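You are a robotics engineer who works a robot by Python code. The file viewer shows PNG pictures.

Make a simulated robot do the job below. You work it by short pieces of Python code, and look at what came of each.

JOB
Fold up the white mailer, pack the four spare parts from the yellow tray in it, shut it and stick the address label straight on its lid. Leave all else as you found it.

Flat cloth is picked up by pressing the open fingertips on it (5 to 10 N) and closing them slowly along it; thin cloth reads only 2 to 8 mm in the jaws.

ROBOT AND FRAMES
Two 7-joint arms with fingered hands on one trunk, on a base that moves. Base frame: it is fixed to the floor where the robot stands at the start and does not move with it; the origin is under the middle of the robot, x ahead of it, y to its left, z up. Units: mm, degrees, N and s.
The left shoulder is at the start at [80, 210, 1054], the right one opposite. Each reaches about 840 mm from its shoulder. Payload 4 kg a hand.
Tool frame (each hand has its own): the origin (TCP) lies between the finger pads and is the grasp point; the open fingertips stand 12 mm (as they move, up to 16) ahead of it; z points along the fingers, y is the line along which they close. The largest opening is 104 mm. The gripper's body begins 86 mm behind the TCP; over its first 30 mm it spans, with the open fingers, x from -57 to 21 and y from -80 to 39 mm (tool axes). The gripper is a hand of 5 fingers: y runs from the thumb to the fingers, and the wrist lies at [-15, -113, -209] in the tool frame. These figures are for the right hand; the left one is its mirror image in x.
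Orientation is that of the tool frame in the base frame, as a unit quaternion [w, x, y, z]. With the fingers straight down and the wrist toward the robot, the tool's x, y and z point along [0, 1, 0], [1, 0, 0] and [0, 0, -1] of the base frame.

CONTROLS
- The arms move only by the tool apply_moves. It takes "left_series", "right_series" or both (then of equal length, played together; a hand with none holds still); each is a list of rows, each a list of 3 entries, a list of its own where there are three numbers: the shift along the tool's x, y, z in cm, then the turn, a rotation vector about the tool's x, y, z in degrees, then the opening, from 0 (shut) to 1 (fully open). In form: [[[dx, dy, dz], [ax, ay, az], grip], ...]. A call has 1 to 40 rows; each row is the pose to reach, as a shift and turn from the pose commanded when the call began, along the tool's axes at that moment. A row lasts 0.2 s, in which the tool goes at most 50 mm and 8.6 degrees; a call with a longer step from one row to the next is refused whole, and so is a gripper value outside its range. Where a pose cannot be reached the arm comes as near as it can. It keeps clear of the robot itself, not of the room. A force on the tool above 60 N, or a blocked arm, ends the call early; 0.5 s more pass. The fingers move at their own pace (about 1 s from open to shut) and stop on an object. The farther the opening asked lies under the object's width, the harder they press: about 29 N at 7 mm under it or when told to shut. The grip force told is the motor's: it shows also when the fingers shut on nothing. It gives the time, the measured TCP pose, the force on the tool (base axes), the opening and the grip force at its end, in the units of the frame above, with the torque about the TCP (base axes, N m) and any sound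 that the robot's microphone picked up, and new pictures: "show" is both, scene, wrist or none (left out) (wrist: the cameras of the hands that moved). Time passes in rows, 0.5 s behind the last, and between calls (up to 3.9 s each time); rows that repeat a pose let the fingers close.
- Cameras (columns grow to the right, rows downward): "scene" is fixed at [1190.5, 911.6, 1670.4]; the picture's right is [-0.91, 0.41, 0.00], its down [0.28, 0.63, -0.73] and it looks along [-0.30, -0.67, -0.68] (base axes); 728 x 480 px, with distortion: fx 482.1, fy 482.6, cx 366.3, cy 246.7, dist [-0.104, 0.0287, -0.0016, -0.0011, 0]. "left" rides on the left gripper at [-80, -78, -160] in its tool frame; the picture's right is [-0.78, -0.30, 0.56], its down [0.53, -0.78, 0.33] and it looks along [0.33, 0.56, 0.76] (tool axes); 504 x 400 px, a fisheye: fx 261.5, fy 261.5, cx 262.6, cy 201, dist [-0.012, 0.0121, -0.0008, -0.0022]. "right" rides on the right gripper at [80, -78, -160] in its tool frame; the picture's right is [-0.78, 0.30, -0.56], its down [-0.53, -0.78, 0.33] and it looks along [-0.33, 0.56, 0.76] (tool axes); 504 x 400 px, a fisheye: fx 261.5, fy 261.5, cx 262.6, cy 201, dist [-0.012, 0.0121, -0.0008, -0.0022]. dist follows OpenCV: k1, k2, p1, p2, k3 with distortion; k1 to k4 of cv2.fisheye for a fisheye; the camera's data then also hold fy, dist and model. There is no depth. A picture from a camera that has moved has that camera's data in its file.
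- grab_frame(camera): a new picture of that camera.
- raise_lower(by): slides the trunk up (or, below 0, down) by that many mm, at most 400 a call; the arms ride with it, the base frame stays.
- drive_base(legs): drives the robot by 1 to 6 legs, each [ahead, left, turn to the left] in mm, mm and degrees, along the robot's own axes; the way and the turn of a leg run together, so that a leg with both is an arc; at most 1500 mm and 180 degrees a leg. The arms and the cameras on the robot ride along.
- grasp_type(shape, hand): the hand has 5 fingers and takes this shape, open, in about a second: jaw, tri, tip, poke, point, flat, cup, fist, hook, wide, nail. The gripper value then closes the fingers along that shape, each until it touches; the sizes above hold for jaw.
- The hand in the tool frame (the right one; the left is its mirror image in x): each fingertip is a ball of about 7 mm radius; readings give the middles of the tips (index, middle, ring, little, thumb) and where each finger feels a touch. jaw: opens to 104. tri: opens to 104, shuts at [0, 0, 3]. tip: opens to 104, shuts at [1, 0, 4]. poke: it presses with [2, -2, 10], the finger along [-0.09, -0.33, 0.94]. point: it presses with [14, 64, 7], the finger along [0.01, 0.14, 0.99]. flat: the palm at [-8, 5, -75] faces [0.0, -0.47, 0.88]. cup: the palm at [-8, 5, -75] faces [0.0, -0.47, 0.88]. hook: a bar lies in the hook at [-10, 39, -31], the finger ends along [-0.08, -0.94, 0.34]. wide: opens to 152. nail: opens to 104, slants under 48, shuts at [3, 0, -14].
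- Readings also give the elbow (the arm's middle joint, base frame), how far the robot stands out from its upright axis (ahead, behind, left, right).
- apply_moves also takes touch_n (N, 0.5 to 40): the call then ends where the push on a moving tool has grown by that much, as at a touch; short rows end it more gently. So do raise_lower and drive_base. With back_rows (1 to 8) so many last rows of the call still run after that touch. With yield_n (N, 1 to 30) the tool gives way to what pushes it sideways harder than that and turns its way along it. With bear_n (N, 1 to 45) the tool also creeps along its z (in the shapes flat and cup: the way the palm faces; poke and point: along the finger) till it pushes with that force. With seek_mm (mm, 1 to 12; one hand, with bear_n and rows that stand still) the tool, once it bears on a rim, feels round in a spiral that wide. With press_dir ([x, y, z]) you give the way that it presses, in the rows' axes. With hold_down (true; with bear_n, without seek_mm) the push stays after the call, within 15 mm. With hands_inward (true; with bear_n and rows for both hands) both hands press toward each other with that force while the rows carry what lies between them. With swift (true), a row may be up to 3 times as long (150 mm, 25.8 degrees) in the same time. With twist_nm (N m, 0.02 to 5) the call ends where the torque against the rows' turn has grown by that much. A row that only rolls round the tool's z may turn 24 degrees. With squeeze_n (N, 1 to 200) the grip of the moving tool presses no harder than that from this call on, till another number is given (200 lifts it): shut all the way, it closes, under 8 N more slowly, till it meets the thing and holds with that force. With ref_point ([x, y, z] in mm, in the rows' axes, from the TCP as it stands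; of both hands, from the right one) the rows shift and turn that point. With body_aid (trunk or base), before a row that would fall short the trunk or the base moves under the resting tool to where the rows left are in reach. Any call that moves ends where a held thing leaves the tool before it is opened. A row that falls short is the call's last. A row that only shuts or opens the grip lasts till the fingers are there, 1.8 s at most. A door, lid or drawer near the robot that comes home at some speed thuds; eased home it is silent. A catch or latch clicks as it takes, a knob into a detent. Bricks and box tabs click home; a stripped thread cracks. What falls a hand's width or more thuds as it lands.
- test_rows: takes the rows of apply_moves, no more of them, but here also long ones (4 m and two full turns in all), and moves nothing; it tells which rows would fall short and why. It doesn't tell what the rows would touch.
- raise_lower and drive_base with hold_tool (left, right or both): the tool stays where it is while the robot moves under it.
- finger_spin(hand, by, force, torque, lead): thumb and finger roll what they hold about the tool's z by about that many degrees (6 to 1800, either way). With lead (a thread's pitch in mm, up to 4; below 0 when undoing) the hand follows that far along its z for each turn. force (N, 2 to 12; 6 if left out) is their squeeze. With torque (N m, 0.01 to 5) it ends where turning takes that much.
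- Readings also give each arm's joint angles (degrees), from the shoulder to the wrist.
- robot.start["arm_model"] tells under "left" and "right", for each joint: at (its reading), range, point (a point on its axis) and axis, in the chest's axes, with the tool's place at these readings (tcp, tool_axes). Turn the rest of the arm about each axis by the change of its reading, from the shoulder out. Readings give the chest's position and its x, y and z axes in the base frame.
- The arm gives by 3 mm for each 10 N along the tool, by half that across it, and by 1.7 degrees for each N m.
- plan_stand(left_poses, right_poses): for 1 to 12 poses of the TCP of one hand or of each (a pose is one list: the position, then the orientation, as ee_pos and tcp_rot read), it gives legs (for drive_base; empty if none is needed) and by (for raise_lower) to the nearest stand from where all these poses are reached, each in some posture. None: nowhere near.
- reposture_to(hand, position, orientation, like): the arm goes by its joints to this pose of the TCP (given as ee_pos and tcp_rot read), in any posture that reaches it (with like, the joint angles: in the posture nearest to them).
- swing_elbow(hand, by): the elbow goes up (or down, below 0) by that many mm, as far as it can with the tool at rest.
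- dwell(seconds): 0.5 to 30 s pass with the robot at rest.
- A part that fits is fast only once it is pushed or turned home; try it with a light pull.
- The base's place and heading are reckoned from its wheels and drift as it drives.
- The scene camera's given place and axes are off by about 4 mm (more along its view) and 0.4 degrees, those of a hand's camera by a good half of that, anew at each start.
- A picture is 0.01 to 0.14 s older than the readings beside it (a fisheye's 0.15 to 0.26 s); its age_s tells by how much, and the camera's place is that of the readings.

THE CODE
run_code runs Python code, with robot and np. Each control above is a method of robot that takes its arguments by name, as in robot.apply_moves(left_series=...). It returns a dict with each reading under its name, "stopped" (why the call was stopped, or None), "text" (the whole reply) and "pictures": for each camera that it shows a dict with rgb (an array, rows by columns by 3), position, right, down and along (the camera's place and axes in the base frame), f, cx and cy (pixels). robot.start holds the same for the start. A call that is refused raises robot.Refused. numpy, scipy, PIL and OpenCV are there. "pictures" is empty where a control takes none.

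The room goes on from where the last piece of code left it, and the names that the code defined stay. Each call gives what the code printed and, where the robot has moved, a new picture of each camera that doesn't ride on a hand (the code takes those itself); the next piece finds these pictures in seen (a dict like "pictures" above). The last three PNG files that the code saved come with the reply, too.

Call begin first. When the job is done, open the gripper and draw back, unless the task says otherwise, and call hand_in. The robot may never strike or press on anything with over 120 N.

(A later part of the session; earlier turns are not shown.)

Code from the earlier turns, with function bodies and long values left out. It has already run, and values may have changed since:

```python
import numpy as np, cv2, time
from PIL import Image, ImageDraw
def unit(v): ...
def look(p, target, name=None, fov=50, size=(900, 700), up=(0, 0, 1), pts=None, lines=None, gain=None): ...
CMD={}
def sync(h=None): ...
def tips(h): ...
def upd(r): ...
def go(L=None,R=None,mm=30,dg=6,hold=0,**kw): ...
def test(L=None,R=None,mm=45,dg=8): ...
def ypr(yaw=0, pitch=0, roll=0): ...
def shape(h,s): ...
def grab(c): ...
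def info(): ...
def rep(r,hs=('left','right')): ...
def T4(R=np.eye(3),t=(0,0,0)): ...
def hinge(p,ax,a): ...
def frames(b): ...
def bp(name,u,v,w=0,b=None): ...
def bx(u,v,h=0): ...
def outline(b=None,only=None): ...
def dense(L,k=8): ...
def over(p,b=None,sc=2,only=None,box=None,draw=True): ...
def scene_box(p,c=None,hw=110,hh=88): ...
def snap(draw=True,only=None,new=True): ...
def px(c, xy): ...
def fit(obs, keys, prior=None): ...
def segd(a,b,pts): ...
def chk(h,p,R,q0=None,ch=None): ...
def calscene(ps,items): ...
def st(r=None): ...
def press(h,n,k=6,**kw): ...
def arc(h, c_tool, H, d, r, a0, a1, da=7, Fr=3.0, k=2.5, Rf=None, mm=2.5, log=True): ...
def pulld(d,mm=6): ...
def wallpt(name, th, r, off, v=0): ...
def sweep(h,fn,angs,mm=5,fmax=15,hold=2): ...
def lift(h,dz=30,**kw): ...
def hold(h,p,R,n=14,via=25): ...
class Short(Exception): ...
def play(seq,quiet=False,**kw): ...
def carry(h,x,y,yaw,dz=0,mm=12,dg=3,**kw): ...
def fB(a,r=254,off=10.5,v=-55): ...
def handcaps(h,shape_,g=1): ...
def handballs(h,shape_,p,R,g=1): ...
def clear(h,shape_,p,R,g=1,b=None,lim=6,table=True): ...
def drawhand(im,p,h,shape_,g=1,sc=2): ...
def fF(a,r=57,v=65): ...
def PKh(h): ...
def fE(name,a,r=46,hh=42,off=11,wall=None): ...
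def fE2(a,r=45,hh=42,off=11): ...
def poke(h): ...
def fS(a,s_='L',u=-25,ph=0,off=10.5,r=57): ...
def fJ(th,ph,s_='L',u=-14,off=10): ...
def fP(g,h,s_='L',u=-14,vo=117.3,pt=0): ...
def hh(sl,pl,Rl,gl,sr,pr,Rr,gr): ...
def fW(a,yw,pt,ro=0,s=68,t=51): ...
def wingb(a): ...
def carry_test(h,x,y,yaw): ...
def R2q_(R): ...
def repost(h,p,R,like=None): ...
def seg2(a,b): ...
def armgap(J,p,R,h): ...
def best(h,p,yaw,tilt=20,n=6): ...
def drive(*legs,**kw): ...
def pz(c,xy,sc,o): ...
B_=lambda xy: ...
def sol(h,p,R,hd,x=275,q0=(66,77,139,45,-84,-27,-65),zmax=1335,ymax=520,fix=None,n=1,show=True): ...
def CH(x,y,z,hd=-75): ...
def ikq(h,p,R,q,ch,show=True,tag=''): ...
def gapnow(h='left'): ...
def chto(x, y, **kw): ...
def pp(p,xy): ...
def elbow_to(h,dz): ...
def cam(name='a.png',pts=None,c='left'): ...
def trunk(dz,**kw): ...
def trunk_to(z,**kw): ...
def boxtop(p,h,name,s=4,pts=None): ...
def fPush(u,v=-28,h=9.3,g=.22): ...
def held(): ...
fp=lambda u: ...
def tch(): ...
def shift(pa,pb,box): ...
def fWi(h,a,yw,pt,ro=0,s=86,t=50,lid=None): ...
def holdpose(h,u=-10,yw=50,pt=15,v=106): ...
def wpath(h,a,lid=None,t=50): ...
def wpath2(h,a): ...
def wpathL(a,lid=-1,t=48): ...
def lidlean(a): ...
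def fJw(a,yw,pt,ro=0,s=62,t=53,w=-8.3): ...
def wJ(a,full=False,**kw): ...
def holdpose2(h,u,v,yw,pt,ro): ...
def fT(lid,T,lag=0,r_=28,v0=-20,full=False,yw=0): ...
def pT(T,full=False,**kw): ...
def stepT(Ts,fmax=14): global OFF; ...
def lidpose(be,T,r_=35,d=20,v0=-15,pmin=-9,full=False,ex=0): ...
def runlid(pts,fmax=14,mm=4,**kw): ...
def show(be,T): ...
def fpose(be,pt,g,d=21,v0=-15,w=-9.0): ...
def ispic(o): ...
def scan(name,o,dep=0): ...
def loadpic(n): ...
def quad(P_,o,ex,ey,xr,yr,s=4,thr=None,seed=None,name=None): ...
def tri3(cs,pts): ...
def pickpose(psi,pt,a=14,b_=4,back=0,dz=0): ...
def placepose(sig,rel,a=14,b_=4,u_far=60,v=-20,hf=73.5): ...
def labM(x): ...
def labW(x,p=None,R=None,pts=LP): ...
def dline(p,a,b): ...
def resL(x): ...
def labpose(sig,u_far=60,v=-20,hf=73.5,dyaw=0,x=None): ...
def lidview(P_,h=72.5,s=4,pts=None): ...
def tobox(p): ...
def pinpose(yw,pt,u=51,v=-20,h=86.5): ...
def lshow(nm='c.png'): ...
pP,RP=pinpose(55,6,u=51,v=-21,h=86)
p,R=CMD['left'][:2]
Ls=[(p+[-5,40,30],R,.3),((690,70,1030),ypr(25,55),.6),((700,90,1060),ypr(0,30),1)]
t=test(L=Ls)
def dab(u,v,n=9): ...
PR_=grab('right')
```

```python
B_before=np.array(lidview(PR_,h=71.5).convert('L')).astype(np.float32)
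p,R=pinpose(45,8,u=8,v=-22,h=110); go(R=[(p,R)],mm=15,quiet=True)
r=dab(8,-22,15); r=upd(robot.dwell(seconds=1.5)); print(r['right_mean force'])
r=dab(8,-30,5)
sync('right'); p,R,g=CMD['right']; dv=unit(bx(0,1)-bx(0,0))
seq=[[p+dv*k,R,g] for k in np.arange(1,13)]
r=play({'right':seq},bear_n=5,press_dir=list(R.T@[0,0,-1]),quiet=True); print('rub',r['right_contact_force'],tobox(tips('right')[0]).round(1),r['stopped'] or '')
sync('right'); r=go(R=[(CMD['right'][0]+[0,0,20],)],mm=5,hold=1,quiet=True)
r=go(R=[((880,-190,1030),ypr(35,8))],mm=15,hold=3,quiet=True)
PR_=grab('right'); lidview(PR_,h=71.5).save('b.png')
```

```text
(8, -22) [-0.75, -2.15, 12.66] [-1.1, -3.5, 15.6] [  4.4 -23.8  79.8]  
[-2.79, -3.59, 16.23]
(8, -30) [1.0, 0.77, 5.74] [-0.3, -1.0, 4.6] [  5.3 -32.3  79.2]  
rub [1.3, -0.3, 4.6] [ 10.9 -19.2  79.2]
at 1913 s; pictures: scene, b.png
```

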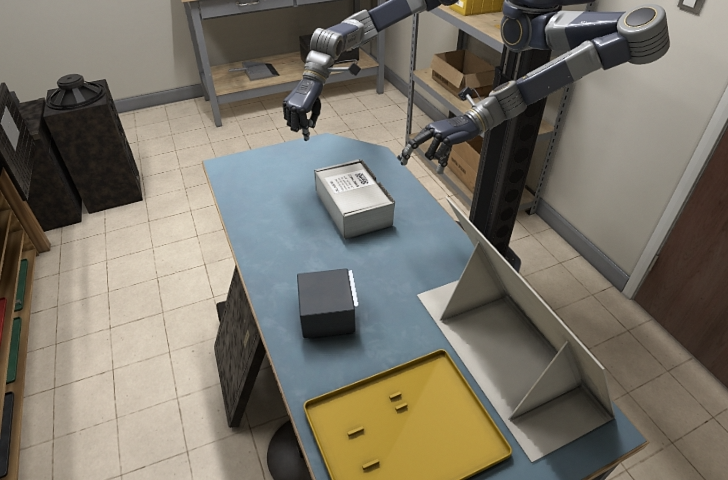

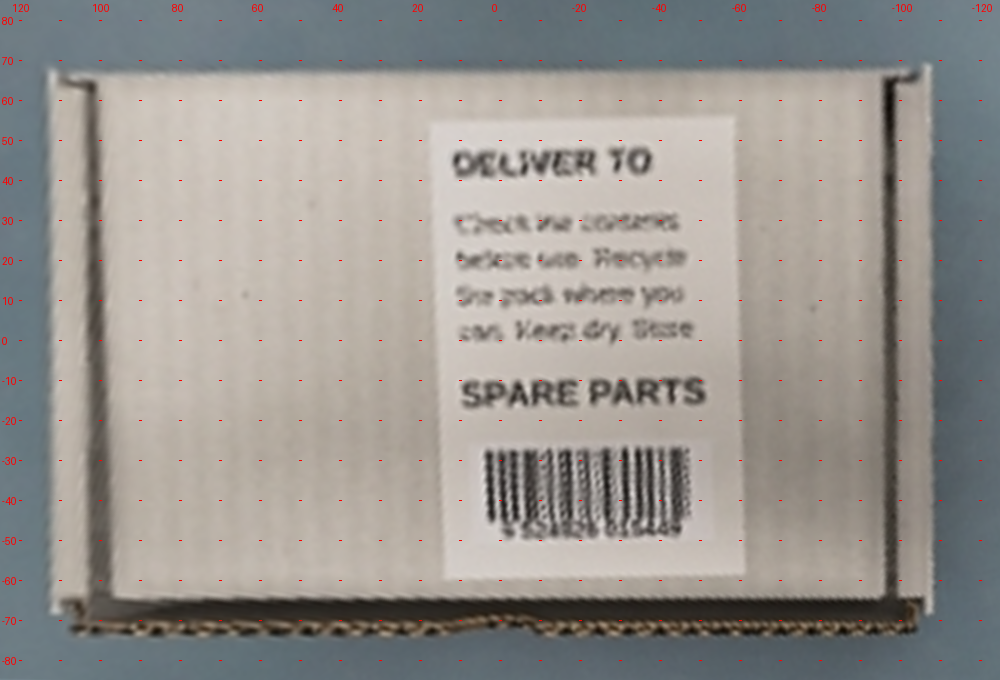

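```python
p,R=pinpose(45,8,u=46,v=3,h=110); go(R=[(p,R)],mm=15,quiet=True)
for v in (3,-22,-47):
    r=dab(46,v,6); sync('right'); p,R,g=CMD['right']; du=unit(bx(1,0)-bx(0,0))
    seq=[[p-du*k+[0,0,-k*.04],R,g] for k in np.linspace(0,92,26)[1:]]
    r=play({'right':seq},bear_n=6,press_dir=list(R.T@[0,0,-1]),quiet=True); print('  stroke',r['right_contact_force'],tobox(tips('right')[0]).round(1),r['stopped'] or '')
sync('right'); r=go(R=[(CMD['right'][0]+[0,0,20],)],mm=5,hold=1,quiet=True)
r=go(R=[((880,-190,1030),ypr(35,8))],mm=15,hold=3,quiet=True)
PR_=grab('right'); lidview(PR_,h=71.5).save('b.png')
```

```text
(46, 3) [0.55, -1.07, 4.78] [-0.2, -1.2, 5.2] [46.2  2.1 79.5]  
  stroke [2.1, -0.2, 5.2] [-46.3  -0.2  75.3] 
(46, -22) [0.17, 0.31, 5.29] [-0.8, -1.0, 5.5] [ 43.4 -22.3  79.6]  
  stroke [1.8, -0.7, 5.4] [-44.1 -20.9  76.1] 
(46, -47) [1.12, -0.35, 5.44] [2.1, 0.2, 6.5] [ 45.9 -48.4  81.1]  
  stroke [2.0, -0.2, 5.3] [-48.5 -48.8  77. ]
at 1952 s; pictures: scene, b.png
```

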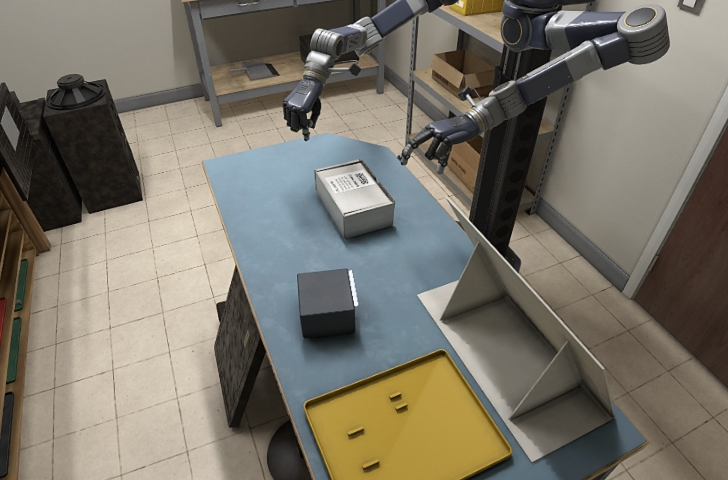

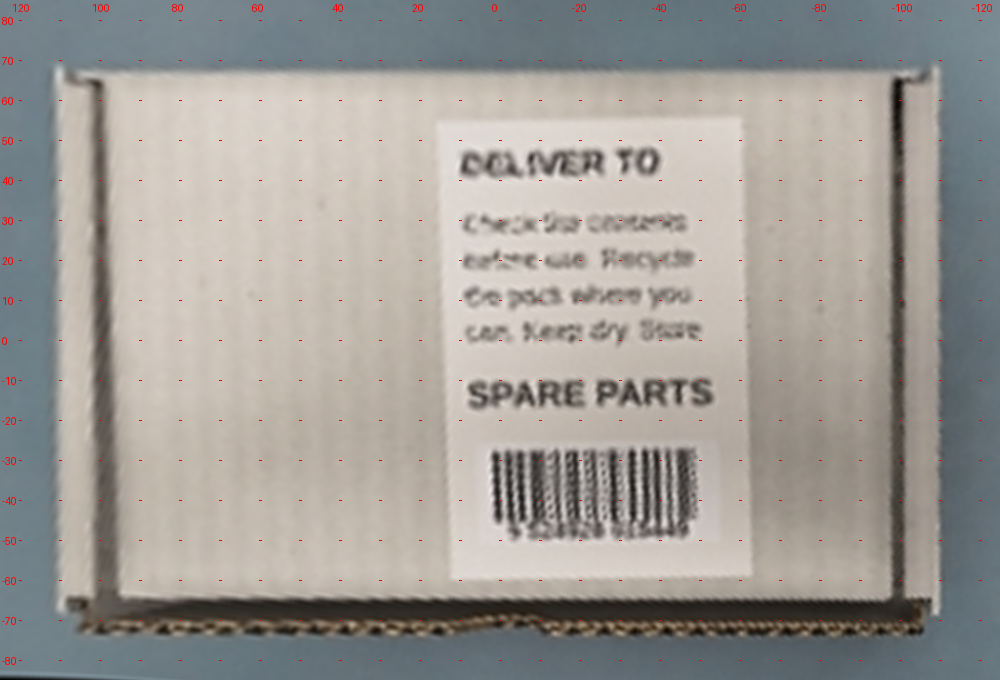

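```python
r=go(R=[((760,-300,1080),ypr(20,20),1)],mm=20,quiet=True); shape('right','jaw'); shape('left','jaw')
r=go(R=[((700,-330,1040),ypr(20,35),1)],L=[((690,20,1060),ypr(-15,30),1)],mm=20,hold=2)
r=upd(robot.dwell(seconds=20))
PRf=grab('right'); PLf=grab('left'); Sf=grab('scene')
a_=look(PRf,bx(0,0,45),'a.png',fov=45); b_=look(PLf,bx(0,0,45),'b.png',fov=45)
S0=robot.start['pictures']['scene']['rgb']; Image.fromarray(np.vstack([S0,Sf['rgb']])).resize((1092,1440),Image.BICUBIC).save('c.png')
```

```text
t=1960.2 L p=[689.4, 19.5, 1059.4] F=[-0.1, -0.27, -0.11]m open=98.2 gf=0.0
R p=[700.4, -330.0, 1041.3] F=[-0.19, -0.06, 0.39]m open=97.4 gf=0.1
at 1980 s; pictures: scene, a.png, b.png, c.png
```

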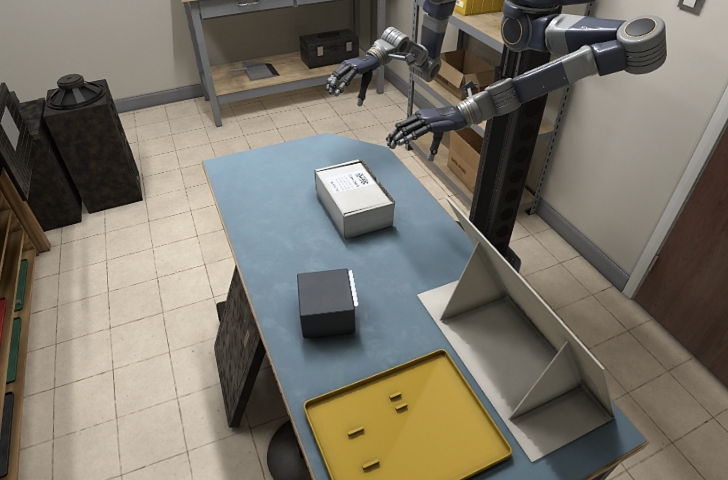

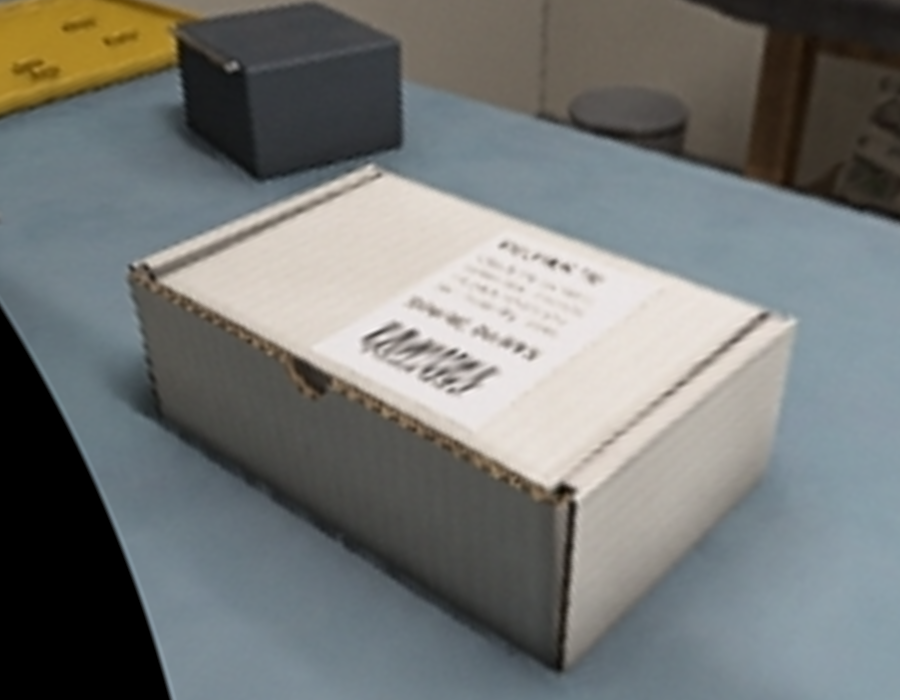

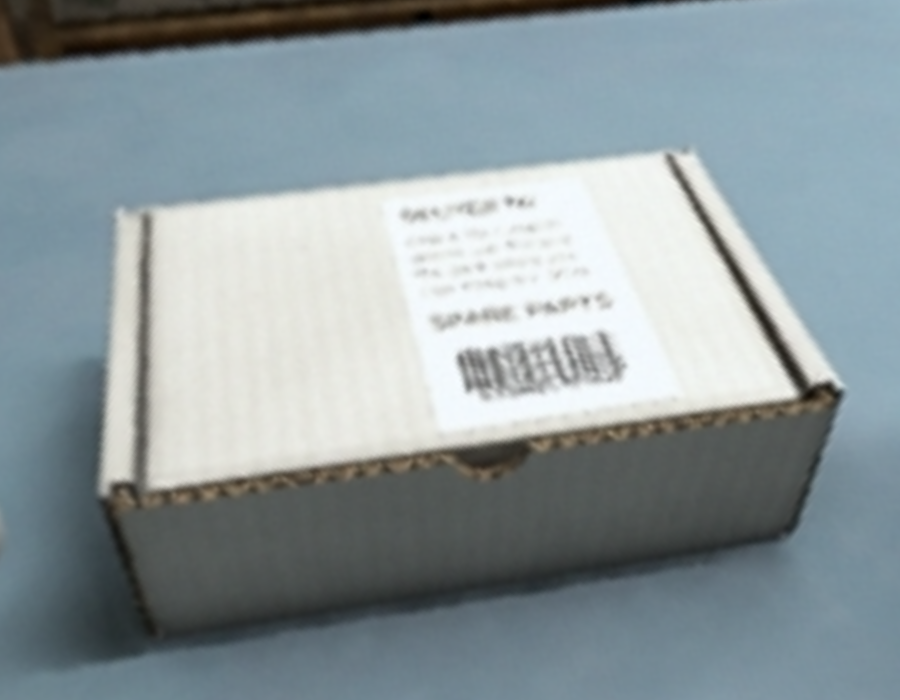

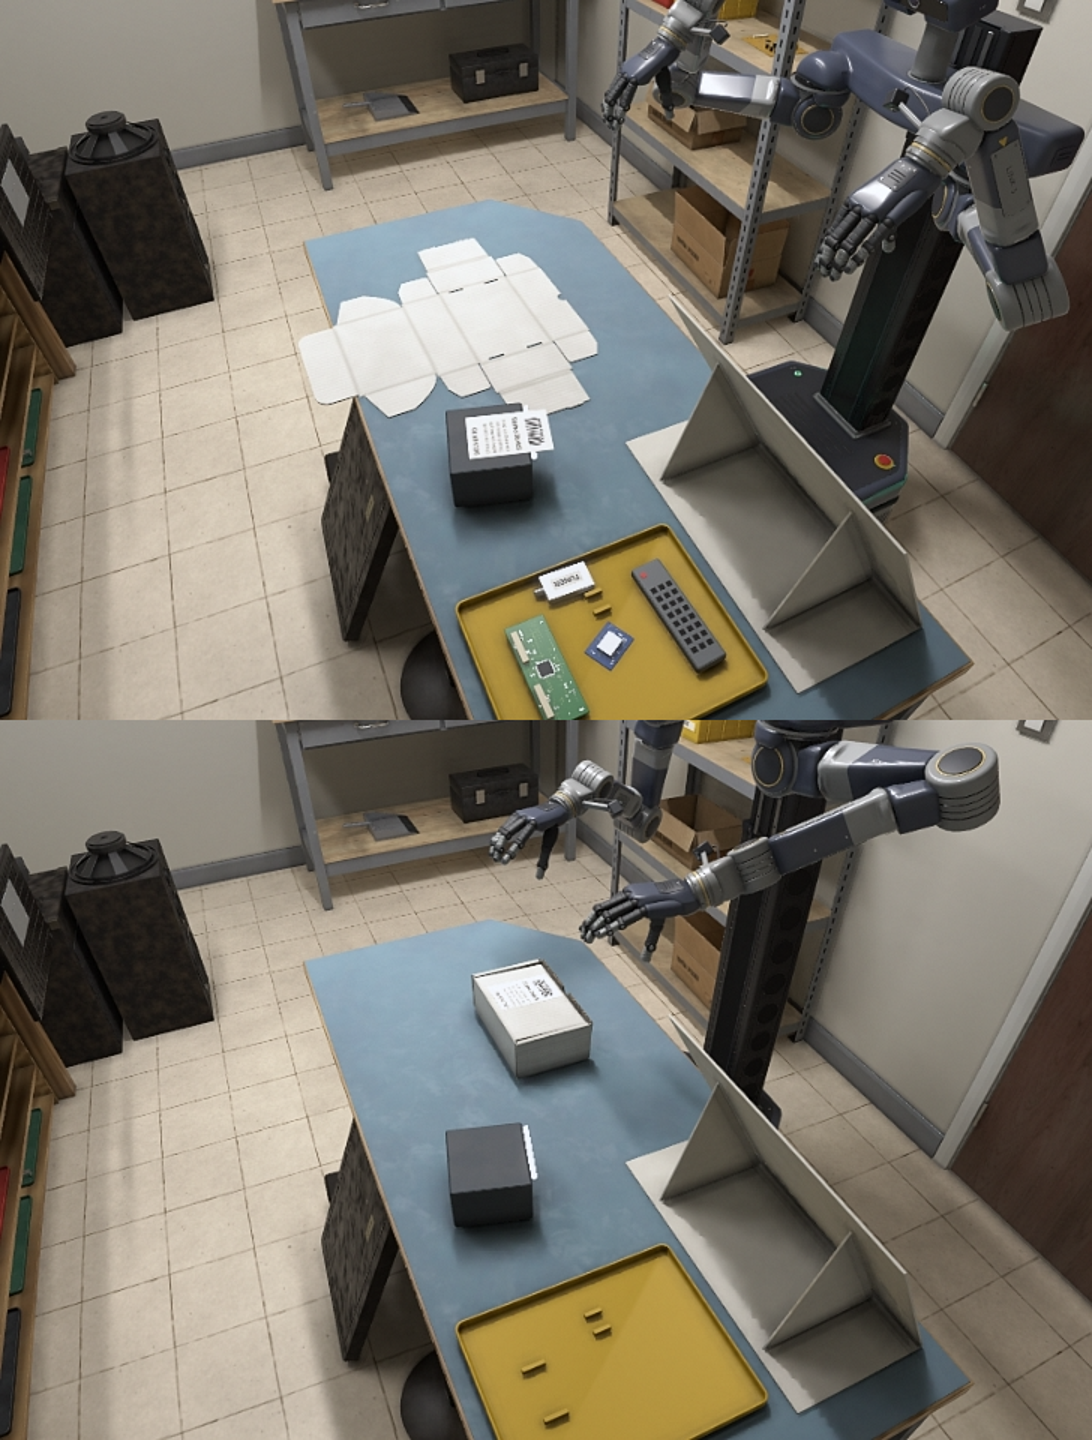

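```python
r=go(R=[((690,-400,1110),ypr(10,30),1)],L=[((690,-30,1110),ypr(-10,30),1)],mm=20,hold=1)
r=drive([-130,0,0]); rep(r); info()
```

```text
t=1984.6 L p=[688.2, -29.3, 1110.8] F=[1.4, -0.3, 0.3] open=98.2 gf=0.0
R p=[691.8, -400.3, 1110.4] F=[0.1, -0.1, 0.8] open=97.4 gf=0.0
[101.4, -265.3, -3.3] [534.0, 270.0, 570.0, 386.0] None None
t=1986.5 L p=[558.0, -23.9, 1108.5] F=[-0.1, -0.5, -0.3] open=98.2 gf=0.0
R p=[560.9, -393.9, 1109.6] F=[-1.5, -0.2, -0.5] open=97.4 gf=0.1
left elbow [172.1, 231.9, 1350.5] q [93.5, 103.8, -109.1, 134.9, 2.3, -29.9, 97.5] tips [[608.1, -39.0, 1135.9], [508.5, -15.6, 1078.3]]
right elbow [236.3, -590.4, 1005.8] q [46.5, 27.6, -67.7, 133.4, 5.0, -78.0, 24.3] tips [[610.4, -378.8, 1135.8], [510.2, -402.8, 1078.8]]
at 1987 s; pictures: scene
```

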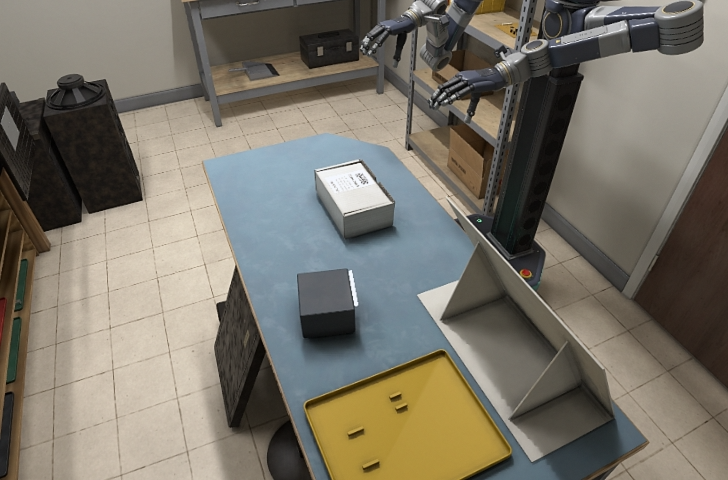

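Request:
hand_in()

```text
Handed in.
```

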